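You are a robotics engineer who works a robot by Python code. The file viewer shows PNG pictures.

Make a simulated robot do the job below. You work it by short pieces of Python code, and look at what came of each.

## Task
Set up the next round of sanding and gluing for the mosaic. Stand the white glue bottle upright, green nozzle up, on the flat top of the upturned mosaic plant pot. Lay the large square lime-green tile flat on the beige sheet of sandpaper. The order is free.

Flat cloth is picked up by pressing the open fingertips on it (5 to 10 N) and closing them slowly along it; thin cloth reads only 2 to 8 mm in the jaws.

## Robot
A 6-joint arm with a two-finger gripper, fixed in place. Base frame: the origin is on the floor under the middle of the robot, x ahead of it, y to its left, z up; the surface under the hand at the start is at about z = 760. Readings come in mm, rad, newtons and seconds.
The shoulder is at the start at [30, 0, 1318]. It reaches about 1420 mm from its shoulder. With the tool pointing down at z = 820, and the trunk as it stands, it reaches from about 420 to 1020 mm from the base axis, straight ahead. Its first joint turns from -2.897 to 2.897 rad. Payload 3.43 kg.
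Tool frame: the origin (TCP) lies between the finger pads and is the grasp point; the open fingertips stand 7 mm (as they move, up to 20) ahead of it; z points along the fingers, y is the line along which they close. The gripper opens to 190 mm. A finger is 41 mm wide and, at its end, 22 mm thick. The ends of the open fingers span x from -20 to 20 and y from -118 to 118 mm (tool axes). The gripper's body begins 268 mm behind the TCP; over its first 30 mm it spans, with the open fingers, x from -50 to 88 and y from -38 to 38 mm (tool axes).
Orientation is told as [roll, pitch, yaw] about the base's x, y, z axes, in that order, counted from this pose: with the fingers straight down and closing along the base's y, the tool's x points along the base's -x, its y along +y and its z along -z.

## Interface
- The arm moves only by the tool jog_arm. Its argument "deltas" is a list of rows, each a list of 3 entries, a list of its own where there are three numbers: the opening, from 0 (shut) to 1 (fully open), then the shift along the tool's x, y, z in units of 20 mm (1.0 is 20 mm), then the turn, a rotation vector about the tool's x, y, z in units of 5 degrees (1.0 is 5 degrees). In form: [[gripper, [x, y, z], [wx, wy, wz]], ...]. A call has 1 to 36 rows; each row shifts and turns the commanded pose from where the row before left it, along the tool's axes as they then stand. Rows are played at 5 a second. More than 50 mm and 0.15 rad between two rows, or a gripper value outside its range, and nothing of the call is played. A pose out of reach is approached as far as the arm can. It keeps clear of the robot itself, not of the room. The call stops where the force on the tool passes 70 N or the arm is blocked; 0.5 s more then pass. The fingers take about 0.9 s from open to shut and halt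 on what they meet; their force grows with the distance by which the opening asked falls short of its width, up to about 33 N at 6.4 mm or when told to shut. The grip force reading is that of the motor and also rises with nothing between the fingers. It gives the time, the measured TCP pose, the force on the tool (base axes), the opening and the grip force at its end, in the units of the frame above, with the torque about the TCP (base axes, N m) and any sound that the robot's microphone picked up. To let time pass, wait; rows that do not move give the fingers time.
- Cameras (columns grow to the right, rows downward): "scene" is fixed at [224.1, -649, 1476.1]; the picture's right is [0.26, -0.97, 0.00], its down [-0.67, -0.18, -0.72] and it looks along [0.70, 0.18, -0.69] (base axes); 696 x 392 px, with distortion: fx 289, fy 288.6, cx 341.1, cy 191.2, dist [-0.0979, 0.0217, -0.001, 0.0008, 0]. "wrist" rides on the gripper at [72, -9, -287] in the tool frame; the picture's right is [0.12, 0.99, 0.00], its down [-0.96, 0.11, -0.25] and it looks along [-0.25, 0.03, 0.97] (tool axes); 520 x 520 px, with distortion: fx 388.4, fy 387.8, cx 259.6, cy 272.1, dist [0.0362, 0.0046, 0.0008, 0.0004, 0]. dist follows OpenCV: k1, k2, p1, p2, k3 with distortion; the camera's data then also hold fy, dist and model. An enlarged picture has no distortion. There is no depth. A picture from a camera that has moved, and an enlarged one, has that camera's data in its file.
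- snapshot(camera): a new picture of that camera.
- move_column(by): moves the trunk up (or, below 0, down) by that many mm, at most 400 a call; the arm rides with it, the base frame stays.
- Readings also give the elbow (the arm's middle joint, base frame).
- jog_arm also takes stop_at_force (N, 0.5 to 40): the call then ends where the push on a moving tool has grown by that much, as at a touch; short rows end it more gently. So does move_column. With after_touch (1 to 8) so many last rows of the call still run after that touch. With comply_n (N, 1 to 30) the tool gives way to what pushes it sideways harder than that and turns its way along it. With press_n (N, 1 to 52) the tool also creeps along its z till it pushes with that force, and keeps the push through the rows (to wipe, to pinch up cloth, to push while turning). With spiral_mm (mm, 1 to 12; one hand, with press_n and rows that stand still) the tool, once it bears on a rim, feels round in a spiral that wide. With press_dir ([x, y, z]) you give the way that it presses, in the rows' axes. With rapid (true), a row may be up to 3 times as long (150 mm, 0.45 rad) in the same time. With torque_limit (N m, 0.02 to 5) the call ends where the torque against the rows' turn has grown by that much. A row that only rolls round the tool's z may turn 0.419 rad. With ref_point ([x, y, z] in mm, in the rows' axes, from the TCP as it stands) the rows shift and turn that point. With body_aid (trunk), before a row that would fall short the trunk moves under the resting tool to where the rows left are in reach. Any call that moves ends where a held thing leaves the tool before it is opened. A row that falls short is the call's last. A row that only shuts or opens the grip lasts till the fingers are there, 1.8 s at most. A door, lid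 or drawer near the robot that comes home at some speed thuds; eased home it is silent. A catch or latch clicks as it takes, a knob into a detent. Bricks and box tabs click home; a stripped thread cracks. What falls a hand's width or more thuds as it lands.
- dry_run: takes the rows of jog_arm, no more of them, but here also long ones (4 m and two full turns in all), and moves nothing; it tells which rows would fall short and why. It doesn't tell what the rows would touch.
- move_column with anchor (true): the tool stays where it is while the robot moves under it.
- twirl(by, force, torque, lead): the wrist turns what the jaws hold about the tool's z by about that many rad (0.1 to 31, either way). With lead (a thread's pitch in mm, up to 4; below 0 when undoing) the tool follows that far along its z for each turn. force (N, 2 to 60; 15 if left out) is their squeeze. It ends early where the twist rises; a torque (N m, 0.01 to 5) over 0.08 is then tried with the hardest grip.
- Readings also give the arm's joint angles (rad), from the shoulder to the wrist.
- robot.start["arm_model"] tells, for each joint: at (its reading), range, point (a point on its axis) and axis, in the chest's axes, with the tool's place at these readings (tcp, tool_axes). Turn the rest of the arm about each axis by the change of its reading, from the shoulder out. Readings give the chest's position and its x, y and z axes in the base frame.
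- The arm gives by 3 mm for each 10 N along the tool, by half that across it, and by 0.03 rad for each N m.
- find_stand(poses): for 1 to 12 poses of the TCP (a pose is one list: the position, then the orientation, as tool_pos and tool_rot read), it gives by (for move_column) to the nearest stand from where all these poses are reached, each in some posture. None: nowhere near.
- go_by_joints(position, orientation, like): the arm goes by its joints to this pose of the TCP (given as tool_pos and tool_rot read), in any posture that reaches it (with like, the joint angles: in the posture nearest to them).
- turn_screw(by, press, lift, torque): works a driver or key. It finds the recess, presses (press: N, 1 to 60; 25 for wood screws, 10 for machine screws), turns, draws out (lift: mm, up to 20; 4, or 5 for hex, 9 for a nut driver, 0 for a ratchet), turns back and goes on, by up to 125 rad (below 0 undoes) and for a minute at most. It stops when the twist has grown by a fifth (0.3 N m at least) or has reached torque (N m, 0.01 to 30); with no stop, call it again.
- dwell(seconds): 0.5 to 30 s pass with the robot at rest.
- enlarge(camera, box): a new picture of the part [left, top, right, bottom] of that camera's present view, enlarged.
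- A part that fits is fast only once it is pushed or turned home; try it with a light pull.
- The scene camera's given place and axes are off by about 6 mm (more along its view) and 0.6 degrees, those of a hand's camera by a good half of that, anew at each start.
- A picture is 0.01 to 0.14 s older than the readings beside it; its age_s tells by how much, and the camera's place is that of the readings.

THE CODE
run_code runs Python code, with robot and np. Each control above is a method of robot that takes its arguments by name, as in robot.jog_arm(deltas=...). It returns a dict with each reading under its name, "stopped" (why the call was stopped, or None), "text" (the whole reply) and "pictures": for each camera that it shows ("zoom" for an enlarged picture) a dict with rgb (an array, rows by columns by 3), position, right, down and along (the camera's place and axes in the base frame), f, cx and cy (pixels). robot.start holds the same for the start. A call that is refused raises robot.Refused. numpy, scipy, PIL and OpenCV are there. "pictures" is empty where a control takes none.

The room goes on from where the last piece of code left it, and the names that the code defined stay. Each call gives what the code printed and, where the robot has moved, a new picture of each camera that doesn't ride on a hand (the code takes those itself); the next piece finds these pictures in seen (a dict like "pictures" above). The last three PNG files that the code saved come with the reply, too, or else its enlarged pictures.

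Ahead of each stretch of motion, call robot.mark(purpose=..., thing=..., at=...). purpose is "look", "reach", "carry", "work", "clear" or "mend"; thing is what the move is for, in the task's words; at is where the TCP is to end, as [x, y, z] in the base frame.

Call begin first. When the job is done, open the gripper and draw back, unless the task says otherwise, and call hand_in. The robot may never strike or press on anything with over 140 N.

Request:
begin()

```text
The code runs in /workdir/runs/start0.
t: 0.0
tool_pos: [596.6, -48.6, 1143.8]
tool_rot: [0.0, 0.001, 0.001]
ft_force: [-0.5, 0.4, 0.6]
wrist_torque: [-0.03, -0.02, -0.02]
opening: 189.8
grasp_force: 0.1
joint angles: [0.087, 0.351, 0.0, 2.023, 0.0, 0.768, -0.087]
elbow: [266.5, -24.7, 1838.6]
trunk travel left (down, up): [-295.0, 145.0]
chest position: [1.0, -1.4, 1316.0]
chest axes: [[1.0, 0.0004, -0.0007], [-0.0004, 1.0, 0.0], [0.0007, 0.0, 1.0]]
at 0 s; pictures: scene
```

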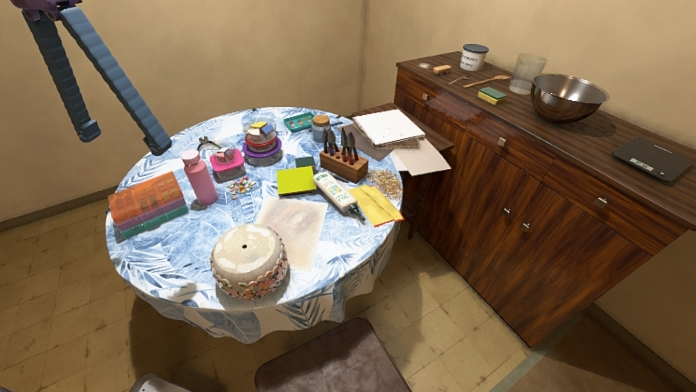

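```python
from PIL import Image
print(robot.start.keys())
print(robot.start['arm_model'])
def save(p,name,scale=1):
    im=Image.fromarray(np.asarray(p['rgb']).astype(np.uint8))
    if scale!=1: im=im.resize((int(im.width*scale),int(im.height*scale)),Image.LANCZOS)
    im.save(name)
r=robot.enlarge(camera='scene',box=[190,130,410,310]); z1=r['pictures']['zoom']; save(z1,'z1.png')
print({k:v for k,v in z1.items() if k!='rgb'}, z1['rgb'].shape)
r=robot.enlarge(camera='scene',box=[265,150,385,235]); z2=r['pictures']['zoom']; save(z2,'z2.png')
r=robot.snapshot(camera='wrist'); w0=r['pictures']['wrist']; save(w0,'w0.png',2)
print({k:v for k,v in w0.items() if k!='rgb'})
```

```text
dict_keys(['stopped', 'text', 't', 'tool_pos', 'tool_rot', 'ft_force', 'wrist_torque', 'opening', 'grasp_force', 'joint angles', 'elbow', 'trunk travel left (down, up)', 'chest position', 'chest axes', 'pictures', 'arm_model'])
{'at': [0.08709, 0.35029, 0.0, 2.02301, 0.0, 0.76829, -0.08762], 'range': [[-2.86234, 2.86234], [-1.46608, 2.05949], [0.0, 0.0], [0.03491, 2.56563], [-2.86234, 2.86234], [-2.00713, 2.00713], [-3.00197, 3.00197]], 'point': [[29.2, 0.0, -176.5], [29.1, 0.0, 1.5], [87.4, -5.1, 162.2], [265.6, -20.7, 521.6], [393.2, -31.9, 454.1], [595.8, -49.5, 243.9], [595.8, -49.5, 173.9]], 'axis': [[0.0007, 0.0, -1.0], [0.087, 0.9962, 0.0001], [0.0, 0.0, 0.0], [0.087, 0.9962, 0.0001], [0.6928, -0.0605, -0.7186], [0.087, 0.9962, 0.0], [0.0006, 0.0, -1.0]], 'slides': [False, False, False, False, False, False, False], 'tcp': [596.0, -49.6, -171.1], 'tool_axes': [[-1.0, -0.0005, -0.0006], [-0.0005, 1.0, 0.0], [0.0006, 0.0, -1.0]]}
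{'position': array([ 224.1, -649. , 1476.1]), 'right': array([ 0.255 , -0.9669,  0.    ]), 'down': array([-0.6717, -0.1771, -0.7194]), 'along': array([ 0.6956,  0.1835, -0.6946]), 'f': 599.6, 'cx': 439.0, 'cy': 131.0, 'age_s': 0.027} (390, 696, 3)
{'position': array([ 526.5,  -58.9, 1430.4]), 'right': array([-0.1218,  0.9926,  0.0018]), 'down': array([0.9615, 0.1176, 0.2486]), 'along': array([ 0.2465,  0.0319, -0.9687]), 'f': 388.4, 'cx': 259.6, 'cy': 272.1, 'fy': 387.8, 'dist': array([0.0362, 0.0046, 0.0008, 0.0004, 0.    ]), 'model': 'radial', 'age_s': 0.024}
at 0 s; pictures: z1.png, z2.png, w0.png
```

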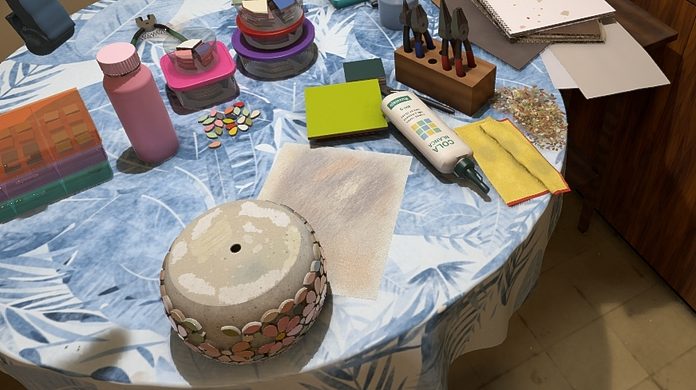

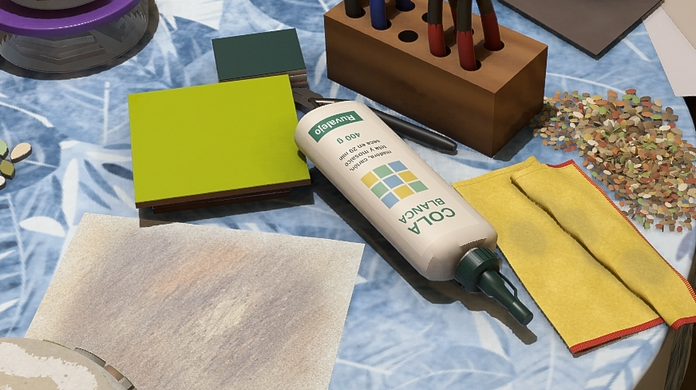

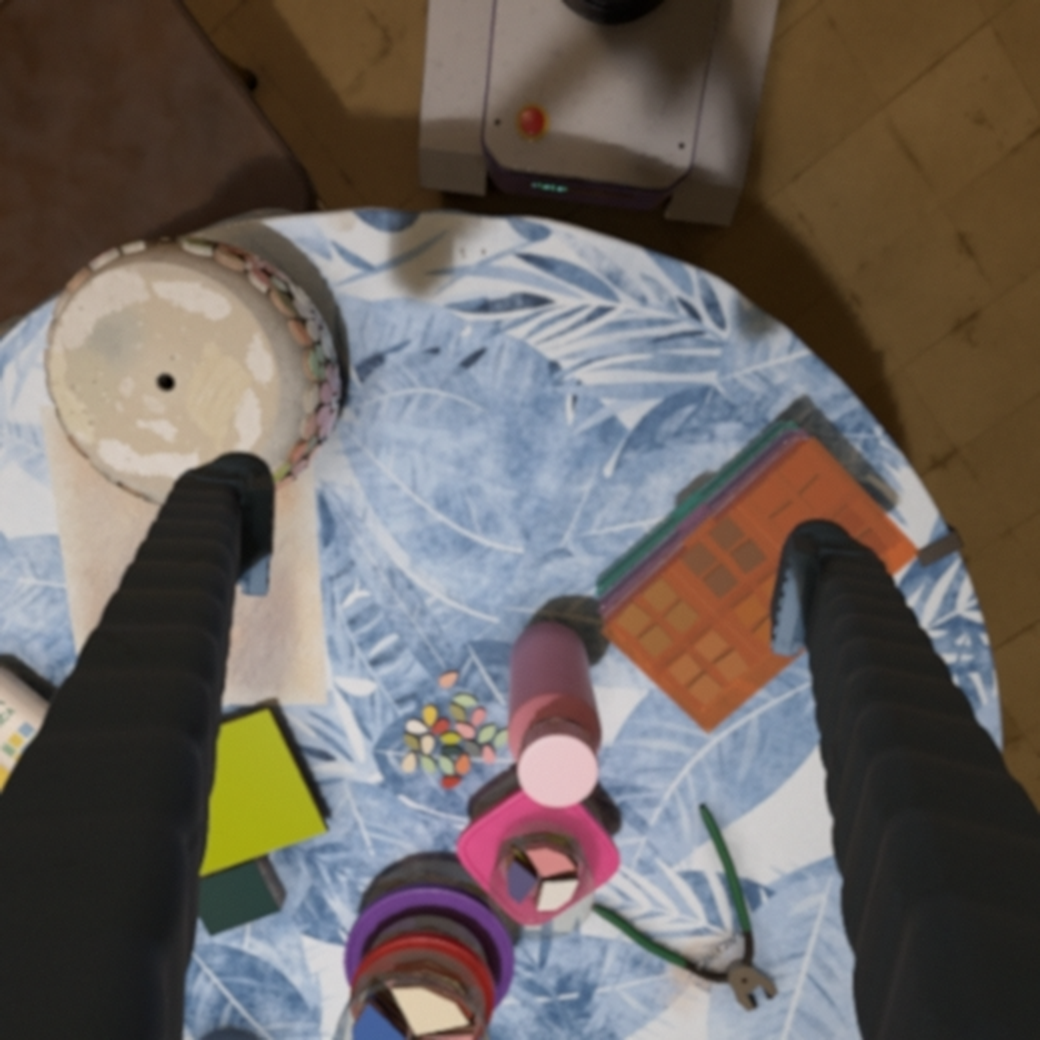

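```python
import cv2
from scipy.spatial.transform import Rotation as Rot
def ray(p,u,v):
    fx=p['f']; fy=p.get('fy',fx)
    if p.get('dist') is not None:
        K=np.array([[fx,0,p['cx']],[0,fy,p['cy']],[0,0,1.]])
        x,y=cv2.undistortPoints(np.array([[[u,v]]],float),K,np.array(p['dist'],float))[0,0]
    else: x,y=(u-p['cx'])/fx,(v-p['cy'])/fy
    d=np.array(p['along'])+x*np.array(p['right'])+y*np.array(p['down'])
    return np.array(p['position'],float),d/np.linalg.norm(d)
def onz(p,u,v,z):
    o,d=ray(p,u,v); return o+d*(z-o[2])/d[2]
def proj(p,P):
    P=np.atleast_2d(np.array(P,float))-np.array(p['position'])
    M=np.array([p['right'],p['down'],p['along']]).T
    c=np.linalg.solve(M,P.T).T
    fx=p['f']; fy=p.get('fy',fx)
    K=np.array([[fx,0,p['cx']],[0,fy,p['cy']],[0,0,1.]])
    D=np.array(p['dist'],float) if p.get('dist') is not None else np.zeros(5)
    return cv2.projectPoints(c.reshape(-1,1,3),np.zeros(3),np.zeros(3),K,D)[0][:,0]
def tri(*obs):
    A=np.zeros((3,3));b=np.zeros(3);rs=[]
    for p,u,v in obs:
        o,d=ray(p,u,v);M=np.eye(3)-np.outer(d,d);A+=M;b+=M@o;rs.append((o,M))
    X=np.linalg.solve(A,b)
    return X.round(1),[round(float(np.linalg.norm(M@(X-o))),1) for o,M in rs]
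def zoom(cam,box,name,scale=1.5):
    p=robot.enlarge(camera=cam,box=box)['pictures']['zoom']; save(p,name,scale); return p
z3=zoom('scene',[266,155,346,200],'z3.png',2)
z4=zoom('scene',[295,168,391,226],'z4.png',2)
z5=zoom('scene',[190,215,330,300],'z5.png',2)
print(z3['rgb'].shape,z4['rgb'].shape,z5['rgb'].shape)
```

```text
(390, 696, 3) (390, 696, 3) (390, 696, 3)
at 0 s; pictures: z3.png, z4.png, z5.png
```

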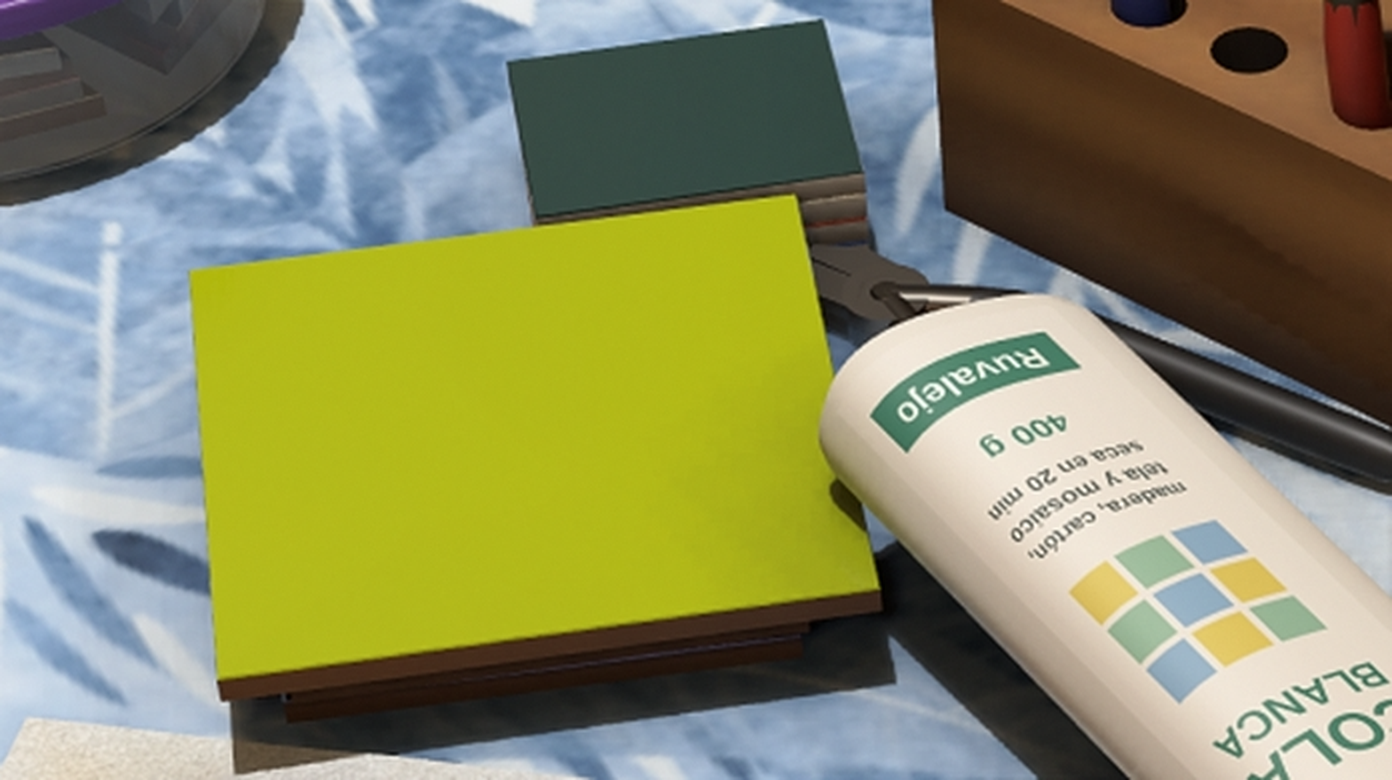

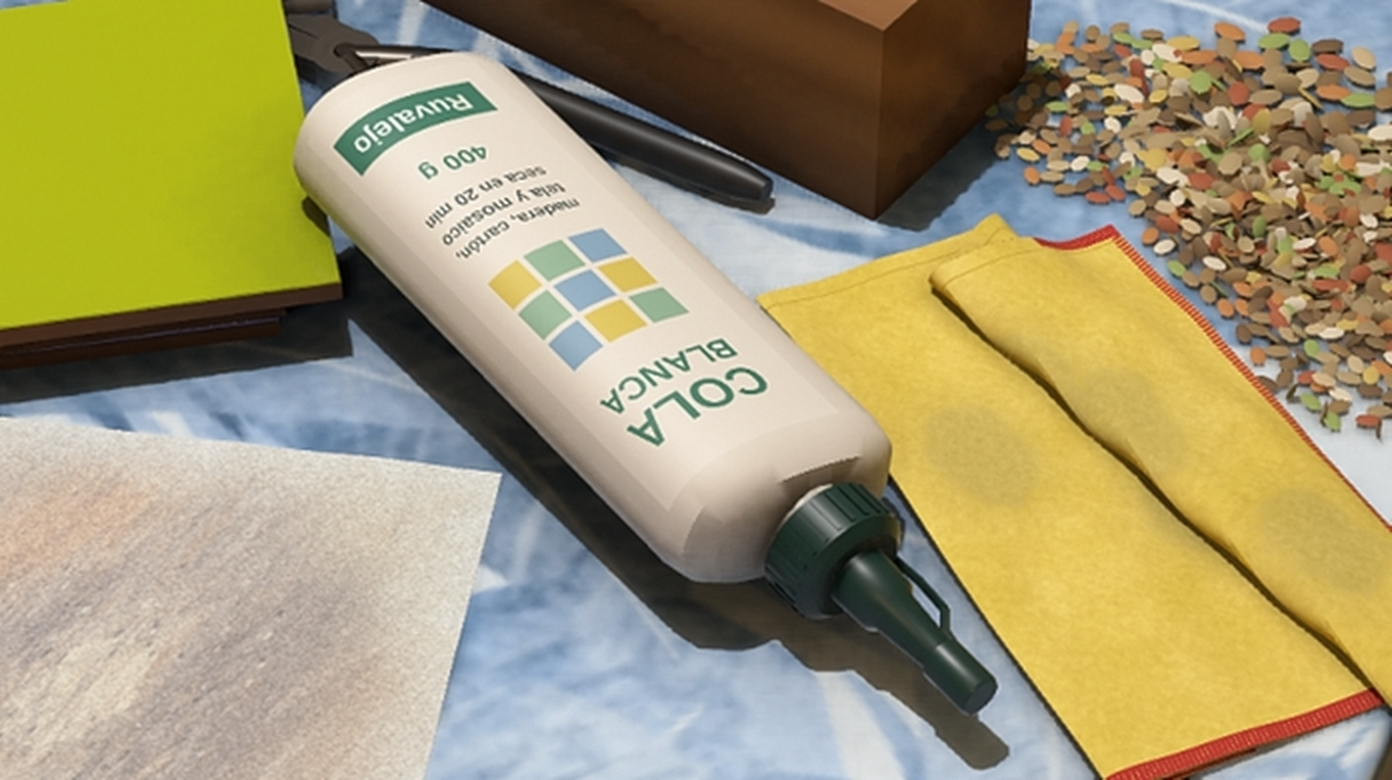

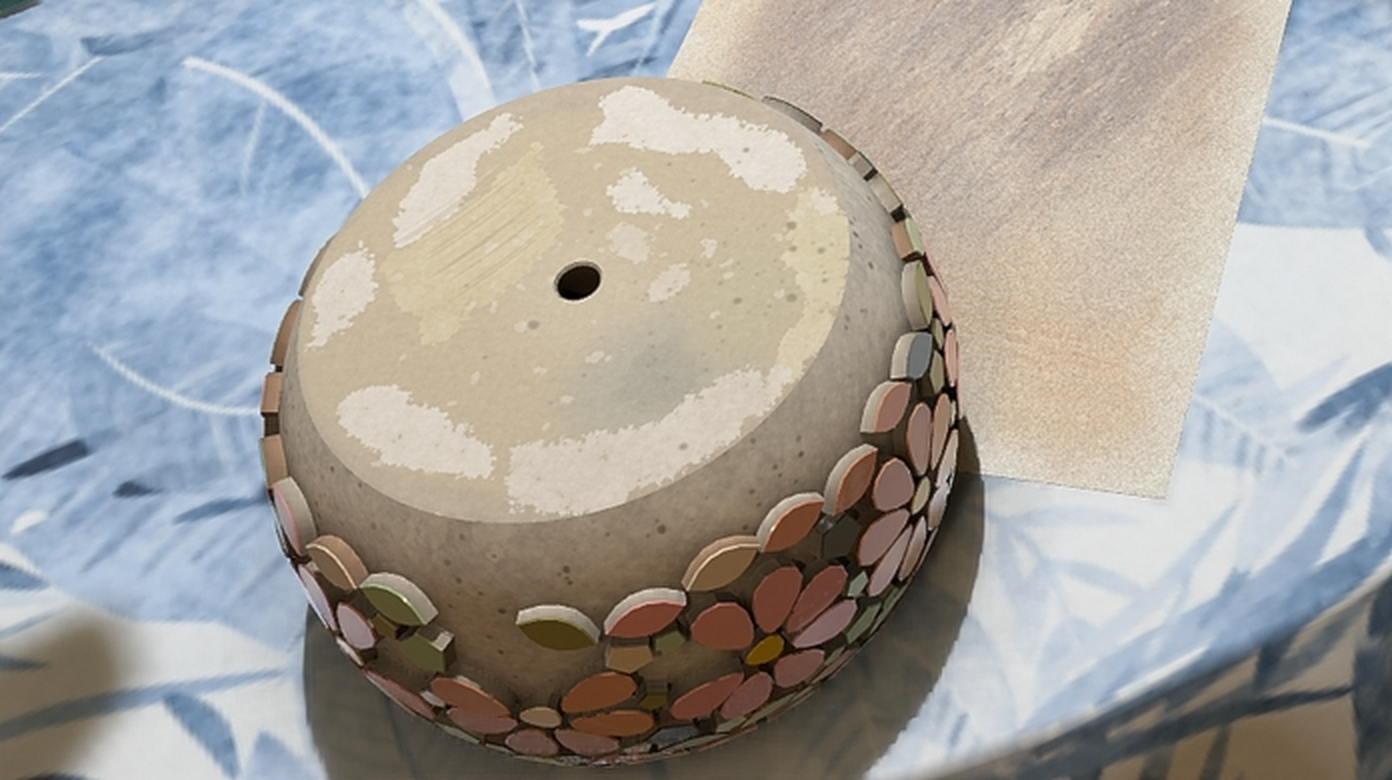

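```python
wa=zoom('wrist',[0,100,190,290],'wa.png',2)
wb=zoom('wrist',[70,330,210,470],'wb.png',2)
wc=zoom('wrist',[0,290,120,410],'wc.png',2)
print(wa['rgb'].shape)
```

```text
(520, 520, 3)
at 0 s; pictures: wa.png, wb.png, wc.png
```

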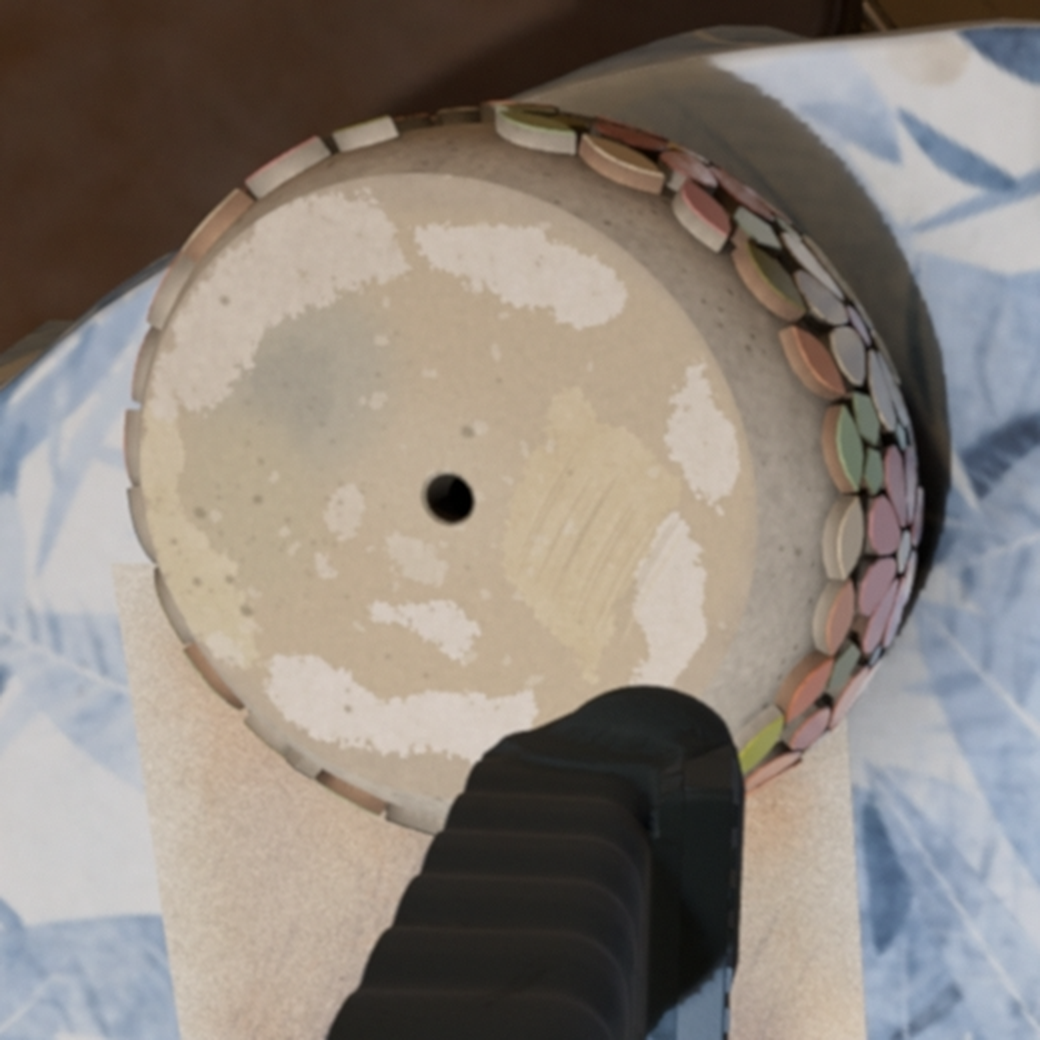

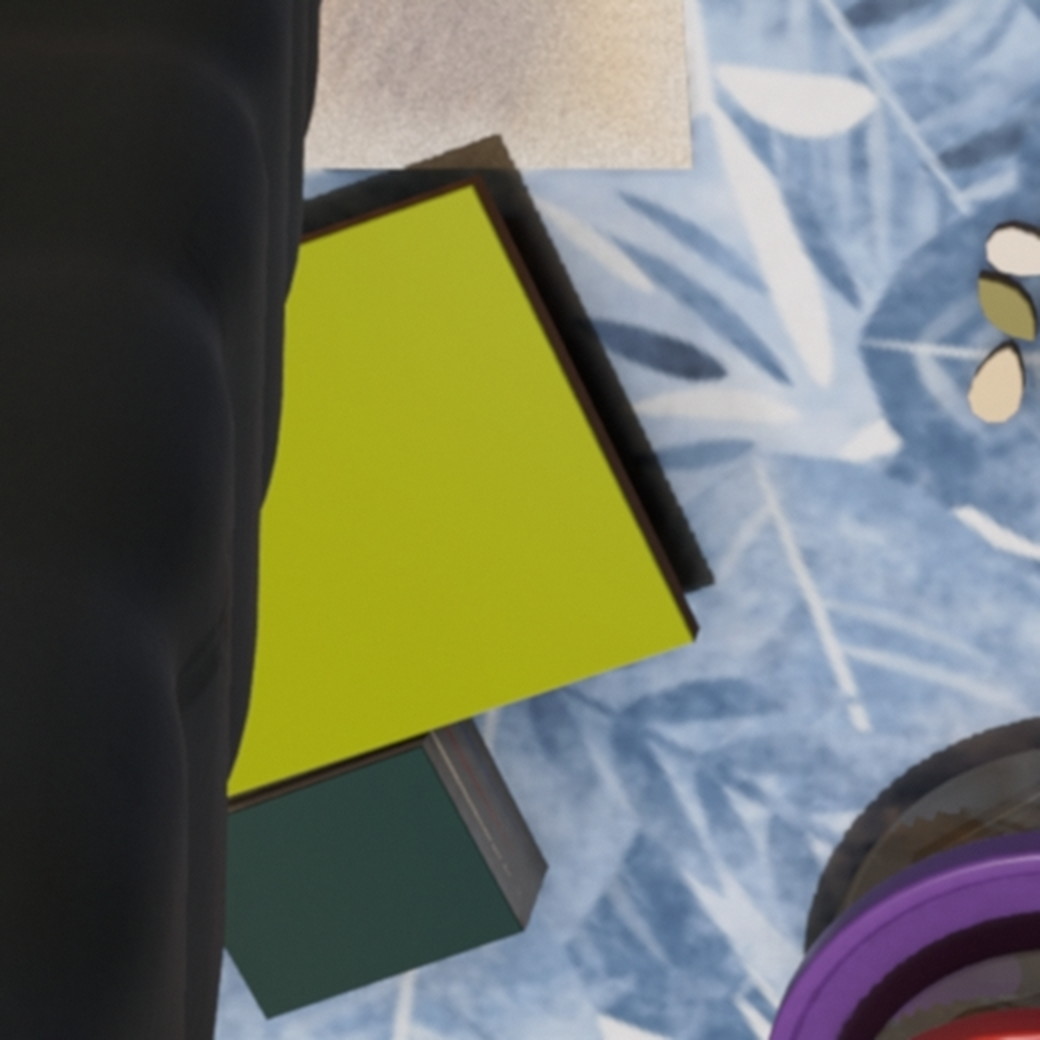

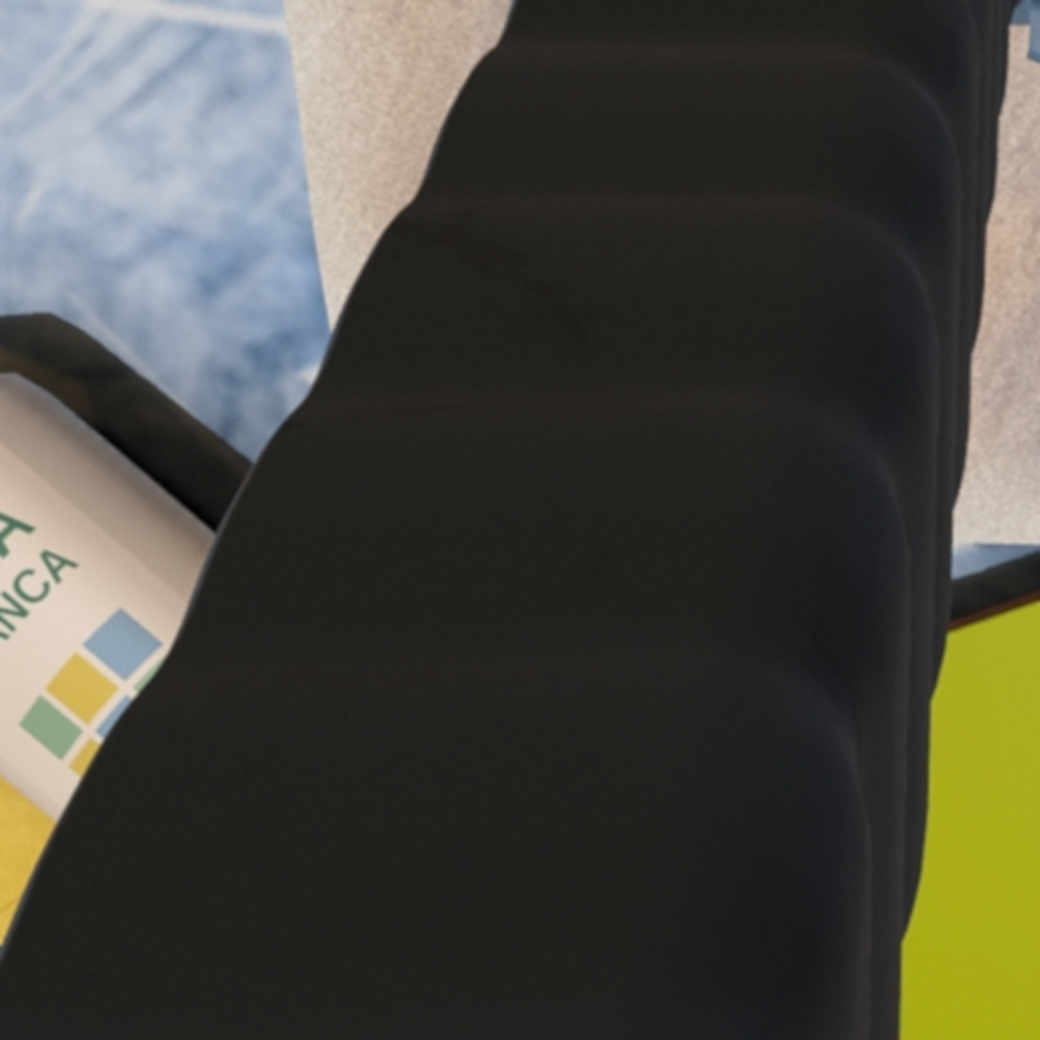

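```python
def H(p,u,v,s=2): return (p,(u+0.5)/s-0.5,(v+0.5)/s-0.5)
print('hole',tri(H(z5,578,281),H(wa,449,498)))
print('tile near-left',tri(H(z3,219,682),H(wb,472,185)))
print('tile far-left',tri(H(z3,190,270),H(wb,694,640)))
print('dark far-left',tri(H(z3,508,62),H(wb,523,929)))
print('dark far-right',tri(H(z3,822,19),H(wb,268,1018)))
print('dark near-left',tri(H(z3,535,216),H(wb,421,746)))
print('sand far-left',tri(H(z3,27,717),H(wb,692,168)))
print('sand near-right',tri(H(z5,1166,498),H(wa,113,564)))
print('white line end',tri(H(z3,111,228),H(wb,862,726)))
print('label blue',tri(H(z4,574,346),H(wc,122,643)))
print('label yellow',tri(H(z4,615,320),H(wc,82,688)))
print('label green',tri(H(z4,657,304),H(wc,50,727)))
for z in (780,785,790):
    c=[onz(*H(z3,u,v),z) for u,v in [(219,682),(190,270),(797,195),(879,591)]]
    print(z,np.round(c,1),[round(np.linalg.norm(c[i]-c[i-1]),1) for i in range(4)])
print('sand',[onz(*a,760).round(1) for a in (H(z3,27,717),H(z4,502,474),H(z5,1166,498))])
print('block',[onz(*a,760).round(1) for a in (H(z3,945,208),H(z4,875,217),H(z4,1027,70))])
```

```text
hole (array([ 578.8, -300.6,  864.8]), [4.4, 4.4])
tile near-left (array([ 877.4, -248.1,  759.1]), [6.5, 6.5])
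tile far-left (array([1002.1, -185.5,  756.4]), [6.7, 6.7])
dark far-left (array([1096.1, -225.7,  755.3]), [7.8, 7.8])
dark far-right (array([1131.7, -292.8,  755.8]), [8.3, 8.3])
dark near-left (array([1040.7, -254.5,  757.5]), [7.8, 7.8])
sand far-left (array([ 879.4, -199. ,  733.9]), [6.2, 6.2])
sand near-right (array([ 623.4, -458.4,  741.4]), [6.0, 6.0])
white line end (array([1042.5, -142.9,  728.7]), [7.5, 7.5])
label blue (array([ 903.7, -447.9,  789.3]), [7.7, 7.7])
label yellow (array([ 914.4, -455.8,  790.4]), [7.6, 7.6])
label green (array([ 925.6, -464.1,  788. ]), [7.8, 7.8])
780 [[ 850.5 -259.4  780. ]
 [ 967.7 -201.1  780. ]
 [1026.2 -321.   780. ]
 [ 909.3 -378.8  780. ]] [np.float64(133.0), np.float64(130.9), np.float64(133.4), np.float64(130.4)]
785 [[ 846.  -262.2  785. ]
 [ 962.4 -204.3  785. ]
 [1020.4 -323.3  785. ]
 [ 904.4 -380.7  785. ]] [np.float64(132.1), np.float64(130.0), np.float64(132.4), np.float64(129.5)]
790 [[ 841.5 -265.   790. ]
 [ 957.  -207.5  790. ]
 [1014.6 -325.7  790. ]
 [ 899.4 -382.7  790. ]] [np.float64(131.1), np.float64(129.1), np.float64(131.4), np.float64(128.5)]
sand [array([ 849.1, -214.5,  760. ]), array([ 872.3, -433.4,  760. ]), array([ 607.1, -461.5,  760. ])]
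block [array([1053.4, -345.7,  760. ]), array([ 991.6, -504.6,  760. ]), array([1063.4, -533. ,  760. ])]
at 0 s; pictures: none, as the robot has not moved
```

```python
def wrist_tiles(n=3):
    out=[];s=520/n
    for i in range(n):
        for j in range(n):
            b=[max(0,int(i*s-8)),max(0,int(j*s-8)),min(520,int((i+1)*s+8)),min(520,int((j+1)*s+8))]
            out.append(robot.enlarge(camera='wrist',box=b)['pictures']['zoom'])
    return out
def mosaic(tiles,f,W,Hh,cx,cy):
    acc=np.zeros((Hh,W,3),np.float32);wt=np.zeros((Hh,W),np.float32)
    for t in tiles:
        s=f/t['f'];M=np.array([[s,0,cx-s*t['cx']],[0,s,cy-s*t['cy']]])
        im=np.asarray(t['rgb']).astype(np.float32);h,w=im.shape[:2]
        m=np.minimum.outer(np.minimum(np.arange(h),np.arange(h)[::-1]),np.minimum(np.arange(w),np.arange(w)[::-1])).astype(np.float32).clip(0,20)
        mm=cv2.warpAffine(m,M,(W,Hh));acc+=cv2.warpAffine(im,M,(W,Hh),flags=cv2.INTER_CUBIC)*mm[...,None];wt+=mm
    p={k:tiles[0][k] for k in('position','right','down','along')}
    p.update(f=f,cx=cx,cy=cy,rgb=(acc/np.maximum(wt,1e-6)[...,None]).clip(0,255).astype(np.uint8));return p
R0=np.diag([-1.,1,-1])
def Rof(rpy): return Rot.from_euler('xyz',rpy).as_matrix()@R0
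def rpy(R): return Rot.from_matrix(R@R0.T).as_euler('xyz')
def wbig(st):
    p=mosaic(wrist_tiles(),1040.,1400,1400,696.,730.)
    p['tp']=np.array(st['tool_pos'],float);p['tR']=Rof(st['tool_rot']);return p
W0=wbig(robot.start)
st_=[robot.enlarge(camera='scene',box=[x,y,x+160,y+90])['pictures']['zoom'] for x in (95,200,305) for y in (95,170,245)]
S0=mosaic(st_,1200.,1500,1000,1050.,400.)
save(S0,'S0.png');save(W0,'W0.png')
for z in (790,800,810):
    print(z,'base top',onz(*H(z4,385,68),z).round(),'shoulder top',onz(*H(z4,765,440),z-15).round(),'tip',onz(*H(z4,980,697),z-45).round())
def grasp_R(yaw,theta):
    # theta: lean of the hand's body toward tool +x (nozzle side)
    return Rot.from_euler('z',yaw).as_matrix()@Rot.from_euler('y',-theta).as_matrix()@R0
for th in (0,20,30,40,50):
    R=grasp_R(np.radians(54),np.radians(th))
    print(th,R[:,2].round(2),robot.find_stand(poses=[[920,-440,785]+list(rpy(R))])['text'])
```

```text
790 base top [ 984. -368.  790.] shoulder top [ 887. -499.  775.] tip [ 843. -565.  745.]
800 base top [ 973. -372.  800.] shoulder top [ 878. -501.  785.] tip [ 835. -566.  755.]
810 base top [ 962. -376.  810.] shoulder top [ 868. -503.  795.] tip [ 826. -567.  765.]
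0 [ 0.  0. -1.] by: None
20 [ 0.2   0.28 -0.94] by: None
30 [ 0.29  0.4  -0.87] by: None
40 [ 0.38  0.52 -0.77] by: None
50 [ 0.45  0.62 -0.64] by: None
at 0 s; pictures: scene, S0.png, W0.png
```

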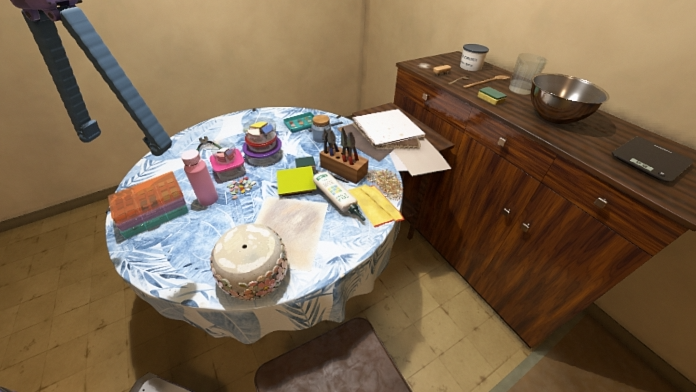

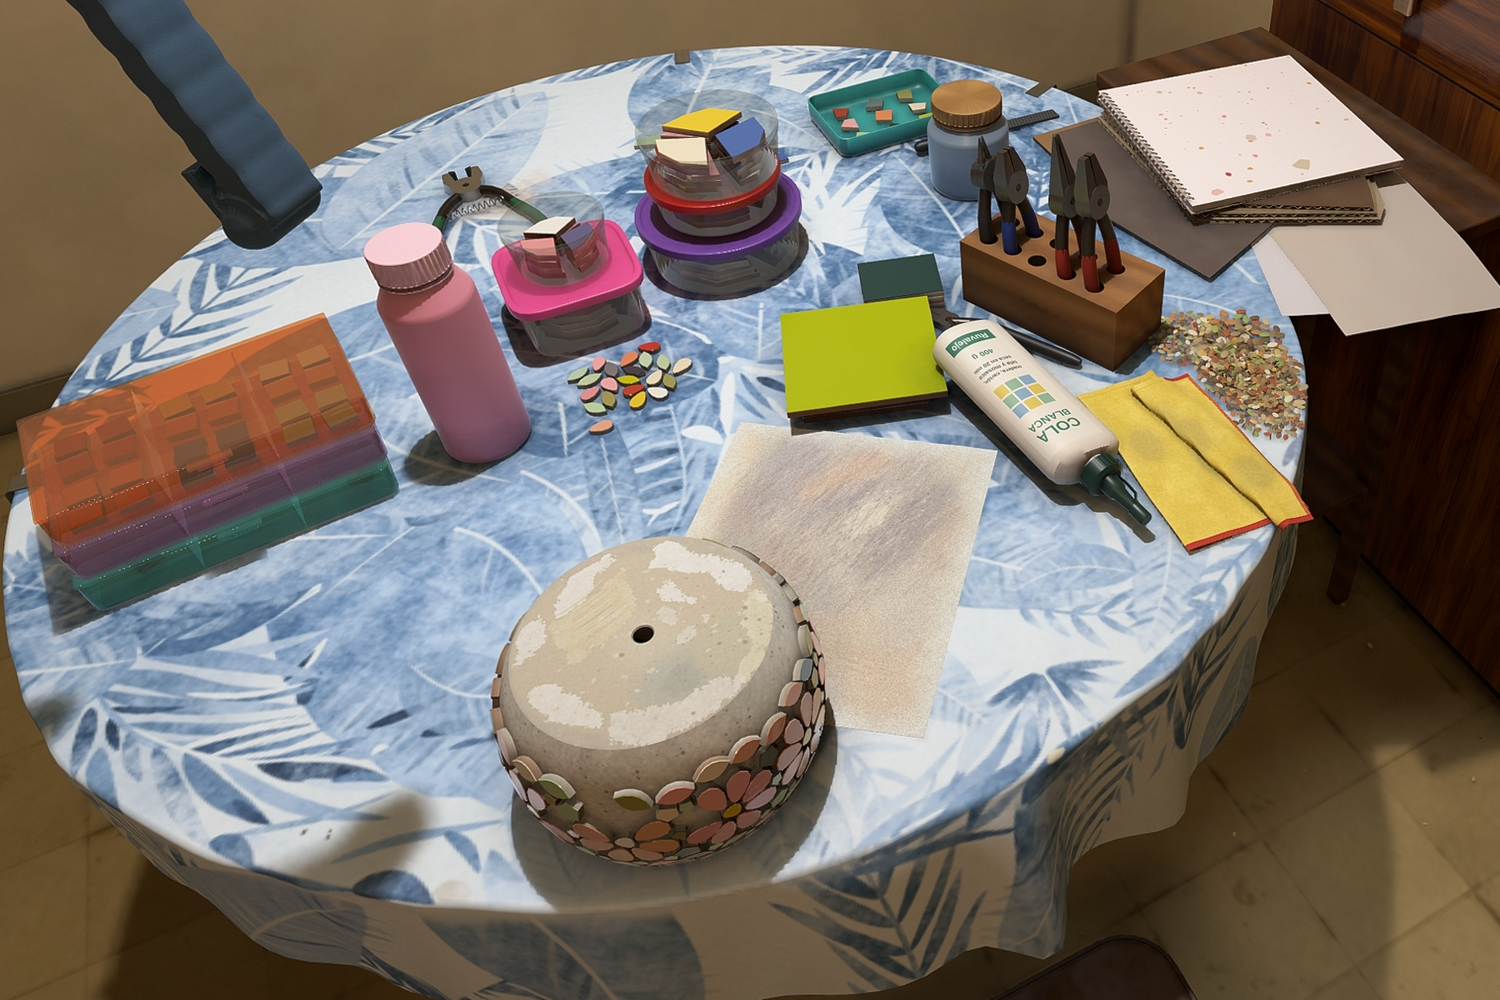

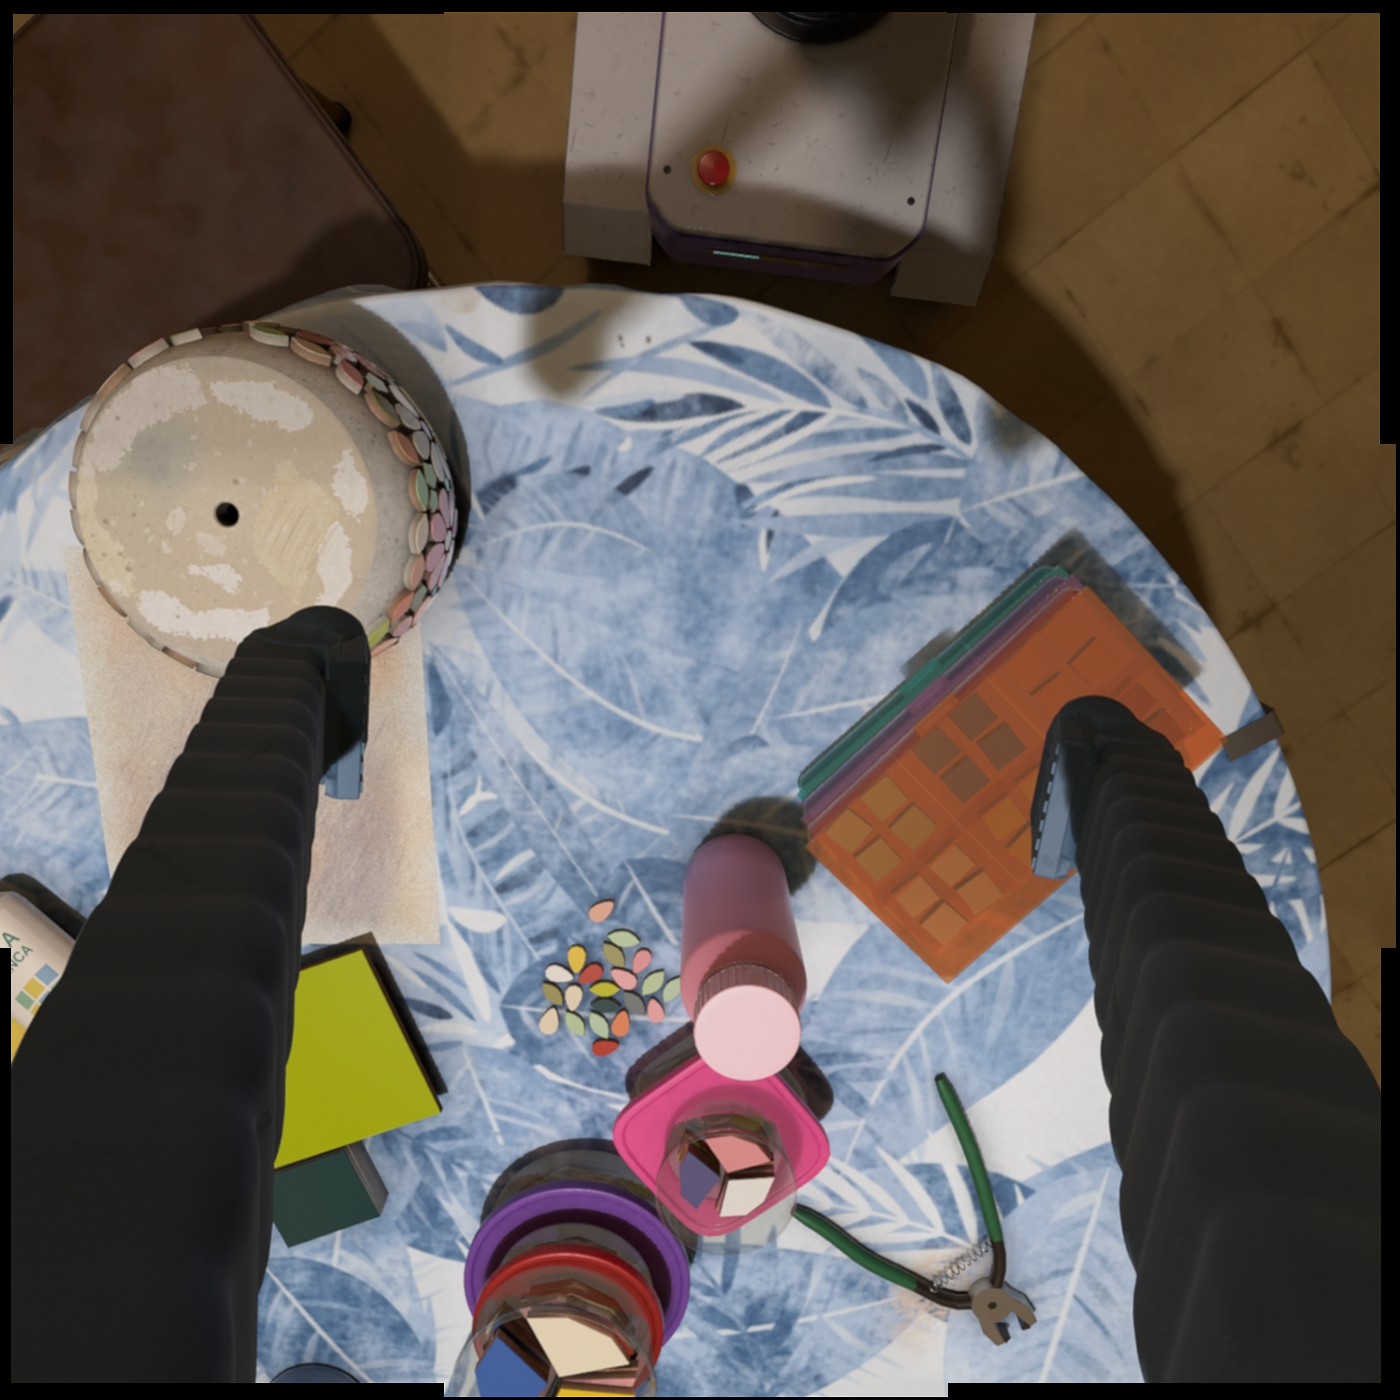

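```python
from scipy.optimize import least_squares
def ortho(p,z,x0,x1,y0,y1,res):
    xs=np.arange(x0,x1,res);ys=np.arange(y0,y1,res)
    X,Y=np.meshgrid(xs,ys,indexing='ij')
    P=np.stack([X,Y,np.full_like(X,z)],-1).reshape(-1,3)-p['position']
    c=np.linalg.solve(np.array([p['right'],p['down'],p['along']]).T,P.T).T
    u=(c[:,0]/c[:,2]*p['f']+p['cx']).reshape(X.shape).astype(np.float32);v=(c[:,1]/c[:,2]*p['f']+p['cy']).reshape(X.shape).astype(np.float32)
    return cv2.remap(np.asarray(p['rgb']).astype(np.uint8),u,v,cv2.INTER_CUBIC)
def plane_match(pa,pb,z,ext=(400.,1400.,-700.,400.),res=0.7,win=24,srch=45,step=24,thr=0.85):
    A=cv2.cvtColor(ortho(pa,z,*ext,res),cv2.COLOR_RGB2GRAY).astype(np.float32);B=cv2.cvtColor(ortho(pb,z,*ext,res),cv2.COLOR_RGB2GRAY).astype(np.float32)
    A0=A.copy()
    hp=lambda I:cv2.GaussianBlur(I,(0,0),1.2)-cv2.GaussianBlur(I,(0,0),8)
    A=hp(A);B=hp(B);out=[]
    m=win+srch
    for i in range(m,A.shape[0]-m,step):
        for j in range(m,A.shape[1]-m,step):
            T=A[i-win:i+win+1,j-win:j+win+1]
            if T.std()<2.5 or A0[i-win:i+win+1,j-win:j+win+1].min()<60: continue
            gy,gx=np.gradient(T);ev=np.linalg.eigvalsh([[(gx*gx).sum(),(gx*gy).sum()],[(gx*gy).sum(),(gy*gy).sum()]])
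            if ev[0]/ev[1]<0.15: continue
            C=cv2.matchTemplate(B[i-m:i+m+1,j-m:j+m+1],T,cv2.TM_CCOEFF_NORMED)
            a,b=np.unravel_index(C.argmax(),C.shape)
            if C[a,b]<thr or min(a,b)==0 or max(a,b)==2*srch: continue
            da=0.5*(C[a-1,b]-C[a+1,b])/(C[a-1,b]-2*C[a,b]+C[a+1,b]);db=0.5*(C[a,b-1]-C[a,b+1])/(C[a,b-1]-2*C[a,b]+C[a,b+1])
            out.append([ext[0]+i*res,ext[2]+j*res,ext[0]+(i+a+da-srch)*res,ext[2]+(j+b+db-srch)*res])
    out=np.array(out)
    Hm,inl=cv2.findHomography(out[:,:2],out[:,2:],cv2.RANSAC,1.0);out=out[inl[:,0]>0]
    zz=np.full((len(out),1),z)
    return proj(pa,np.hstack([out[:,:2],zz])),proj(pb,np.hstack([out[:,2:],zz]))
def corr(p,x):
    q=dict(p);M=np.array([p['right'],p['down'],p['along']]).T
    if 'tR' in p:
        d=p['tR']@x[6:9];Rr=Rot.from_rotvec(p['tR']@np.radians(x[9:12])).as_matrix()
    else: d=x[0:3];Rr=Rot.from_rotvec(np.radians(x[3:6])).as_matrix()
    M=Rr@M;q['position']=np.array(p['position'])+d;q['right'],q['down'],q['along']=M.T;return q
def onzv(p,uv,z):
    d=p['along']+((uv[:,0]-p['cx'])/p['f'])[:,None]*p['right']+((uv[:,1]-p['cy'])/p['f'])[:,None]*p['down']
    return p['position']+d*((z-p['position'][2])/d[:,2])[:,None]
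matches=[(S0,W0,*plane_match(S0,W0,745.))]
print(len(matches[0][2]))
def solve(zs=5.):
    def f(x):
        r=[x[0:3]/5,x[3:6]/0.5,x[6:9]/2.5,x[9:12]/0.3,[(x[12]-760)/zs]]
        for a,b,ua,ub in matches:
            r.append(((onzv(corr(a,x),ua,x[12])-onzv(corr(b,x),ub,x[12]))[:,:2]/0.5*min(1,np.sqrt(60/len(ua)))).ravel())
        return np.concatenate(r)
    s=least_squares(f,np.r_[np.zeros(12),755.],loss='soft_l1')
    sd=np.sqrt(np.diag(np.linalg.inv(s.jac.T@s.jac)))
    print(s.x.round(2),'\n sd',sd.round(2),'cost',round(s.cost,1),[round(float(np.std((onzv(corr(a,s.x),ua,s.x[12])-onzv(corr(b,s.x),ub,s.x[12]))[:,:2])),2) for a,b,ua,ub in matches]);return s.x
np.set_printoptions(suppress=True,linewidth=160)
solve(100);X=solve(5)
def C(p): return corr(p,X)
for w in (wa,wb,wc): w['tR']=W0['tR']
print('hole',tri(H(C(z5),578,281),H(C(wa),449,498)))
print('tile near-left',tri(H(C(z3),219,682),H(C(wb),472,185)))
print('tile far-left',tri(H(C(z3),190,270),H(C(wb),694,640)))
print('label blue',tri(H(C(z4),574,346),H(C(wc),122,643)))
print('label yellow',tri(H(C(z4),615,320),H(C(wc),82,688)))
print('label green',tri(H(C(z4),657,304),H(C(wc),50,727)))
```

```text
374
[  2.39   0.3    5.18   0.14  -0.7    0.47   0.55  -0.08   0.97   0.2    0.18   0.26 761.69] 
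 sd [4.34 4.78 2.77 0.04 0.05 0.32 2.47 2.47 2.64 0.07 0.08 0.32 6.43] cost 15.7 [0.24]
[  2.05  -0.28   5.05   0.14  -0.7    0.46   0.48   0.07   1.15   0.2    0.18   0.26 760.64] 
 sd [3.92 3.86 2.78 0.04 0.05 0.32 2.43 2.37 2.57 0.07 0.08 0.32 3.98] cost 15.7 [0.24]
hole (array([ 578. , -298.3,  880. ]), [0.0, 0.0])
tile near-left (array([ 866.7, -247.4,  784. ]), [0.0, 0.0])
tile far-left (array([ 985.2, -186.9,  785. ]), [0.4, 0.4])
label blue (array([ 894.1, -442.8,  811.3]), [0.1, 0.1])
label yellow (array([ 904.5, -450.4,  812.5]), [0.1, 0.1])
label green (array([ 915.2, -458.5,  810.4]), [0.0, 0.0])
at 0 s; pictures: none, as the robot has not moved
```

```python
c4=C(z4);c3=C(z3)
T=[onz(*H(c3,u,v),784.5) for u,v in [(219,682),(190,270),(797,195),(879,591)]]
print('tile',np.round(T,1),[round(np.linalg.norm(T[i]-T[i-1]),1) for i in range(4)],np.mean(T,0))
print('sand',[onz(*a,761).round(1) for a in (H(c3,27,717),H(c4,502,474),H(C(z5),1166,498))])
print('block',[onz(*a,761).round(1) for a in (H(c3,945,208),H(c4,875,217),H(c4,1027,70))])
print('pliers',onz(*H(c4,770,188),767).round(),onz(*H(c4,345,52),767).round())
print('cloth',onz(*H(c4,757,298),763).round(),onz(*H(c4,997,214),763).round(),onz(*H(c4,1105,778),763).round())
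for z in (820,825,830): print('Ruvalejo centre',onz(*H(c4,410,115),z).round(1))
for z in (770,775,780): print('tip',onz(*H(c4,980,697),z).round(1))
am=robot.start['arm_model'];AT=np.array(am['at']);PT=np.array(am['point']);AX=np.array(am['axis']);RG=np.array(am['range'])
J=[0,1,3,4,5,6]
def fk(q,chest):
    p=np.array(am['tcp']);R=np.array(am['tool_axes']).T
    for i in J[::-1]:
        r=Rot.from_rotvec(AX[i]*(q[i]-AT[i])).as_matrix();p=PT[i]+r@(p-PT[i]);R=r@R
    return p+chest,R
def ik(p,R,chest,q0=None):
    q0=AT.copy() if q0 is None else np.array(q0,float)
    def f(v):
        q=q0.copy();q[J]=v;a,b=fk(q,chest)
        return np.r_[a-p,300*Rot.from_matrix(b@R.T).as_rotvec()]
    s=least_squares(f,np.clip(q0[J],RG[J,0]+1e-4,RG[J,1]-1e-4),bounds=(RG[J,0],RG[J,1]));q=q0.copy();q[J]=s.x
    return q,np.linalg.norm(s.fun)
for q3 in (0.035,0.1,0.2,0.3,0.5,0.7):
    r=Rot.from_rotvec(AX[3]*(q3-AT[3])).as_matrix();print(q3,np.linalg.norm(PT[3]+r@(PT[5]-PT[3])-PT[1]))
for th in (-30,-15,0,15,30,45,60):
    R=grasp_R(np.radians(54),np.radians(th));w=np.array([912,-438,790])-415*R[:,2]
    print(th,w.round(),np.hypot(w[0]-30,w[1]).round())
for d in (0,20,40,60):
    print(d,robot.find_stand(poses=[[912-0.9*d,-438+0.43*d,790]+list(rpy(grasp_R(np.radians(54),np.radians(30))))])['text'])
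```

```text
tile [[ 866.3 -247.6  784.5]
 [ 986.3 -186.5  784.5]
 [1047.2 -307.5  784.5]
 [ 927.2 -367.9  784.5]] [np.float64(134.9), np.float64(134.7), np.float64(135.5), np.float64(134.3)] [ 956.73414553 -277.39591171  784.5       ]
sand [array([ 867.6, -200. ,  761. ]), array([ 892.8, -422.7,  761. ]), array([ 621.4, -454.4,  761. ])]
block [array([1079.3, -330.9,  761. ]), array([1016.4, -493.9,  761. ]), array([1090.7, -522.2,  761. ])]
pliers [1014. -464.  767.] [1039. -330.  767.]
cloth [ 973. -471.  763.] [1024. -527.  763.] [ 832. -593.  763.]
Ruvalejo centre [ 958.6 -378.9  820. ]
Ruvalejo centre [ 953.  -380.9  825. ]
Ruvalejo centre [ 947.5 -383.   830. ]
tip [ 842.7 -559.9  770. ]
tip [ 838.4 -560.5  775. ]
tip [ 834.1 -561.1  780. ]
0.035 1001.4352433786457
0.1 1003.2828305316812
0.2 1004.0958248154146
0.3 1002.4474867774812
0.5 991.7907550053858
0.7 971.4254941146366
-30 [1034. -270. 1149.] 1040.0
-15 [ 975. -351. 1191.] 1008.0
0 [ 912. -438. 1205.] 985.0
15 [ 849. -525. 1191.] 973.0
30 [ 790. -606. 1149.] 972.0
45 [ 740. -675. 1083.] 980.0
60 [ 701. -729.  998.] 990.0
0 by: None
20 by: -200.0
40 by: -100.0
60 by: -100.0
at 0 s; pictures: scene
```

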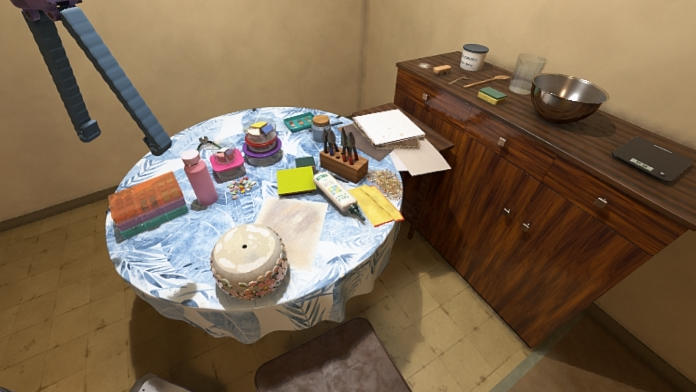

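```python
zf=zoom('scene',[40,80,200,170],'zf.png',2)
state=robot.start
def pose(st=None):
    st=st or state;return np.array(st['tool_pos'],float),Rof(st['tool_rot'])
def row(p0,R0_,p1,R1,g):
    return [float(g),(R0_.T@(np.array(p1)-p0)/20).tolist(),(np.degrees(Rot.from_matrix(R0_.T@R1).as_rotvec())/5).tolist()]
a=np.array([-0.56,-0.828,0])
p,R=pose()
for th in (20,30,40):
  for roll in (0,4,8):
    Rg=Rot.from_rotvec(a*np.radians(roll)).as_matrix()@grasp_R(np.radians(56),np.radians(th))
    w=np.array([912,-438,790])-415*Rg[:,2]
    print(th,roll,np.hypot(w[0]-30,w[1]).round(),robot.dry_run(deltas=[row(p,R,[912,-438,790],Rg,0.6)])['text'])
```

```text
20 0 976.0 every row is in reach
20 4 949.0 every row is in reach
20 8 922.0 every row is in reach
30 0 979.0 every row is in reach
30 4 954.0 every row is in reach
30 8 929.0 every row is in reach
40 0 986.0 every row is in reach
40 4 964.0 every row is in reach
40 8 942.0 every row is in reach
at 0 s; pictures: scene, zf.png
```

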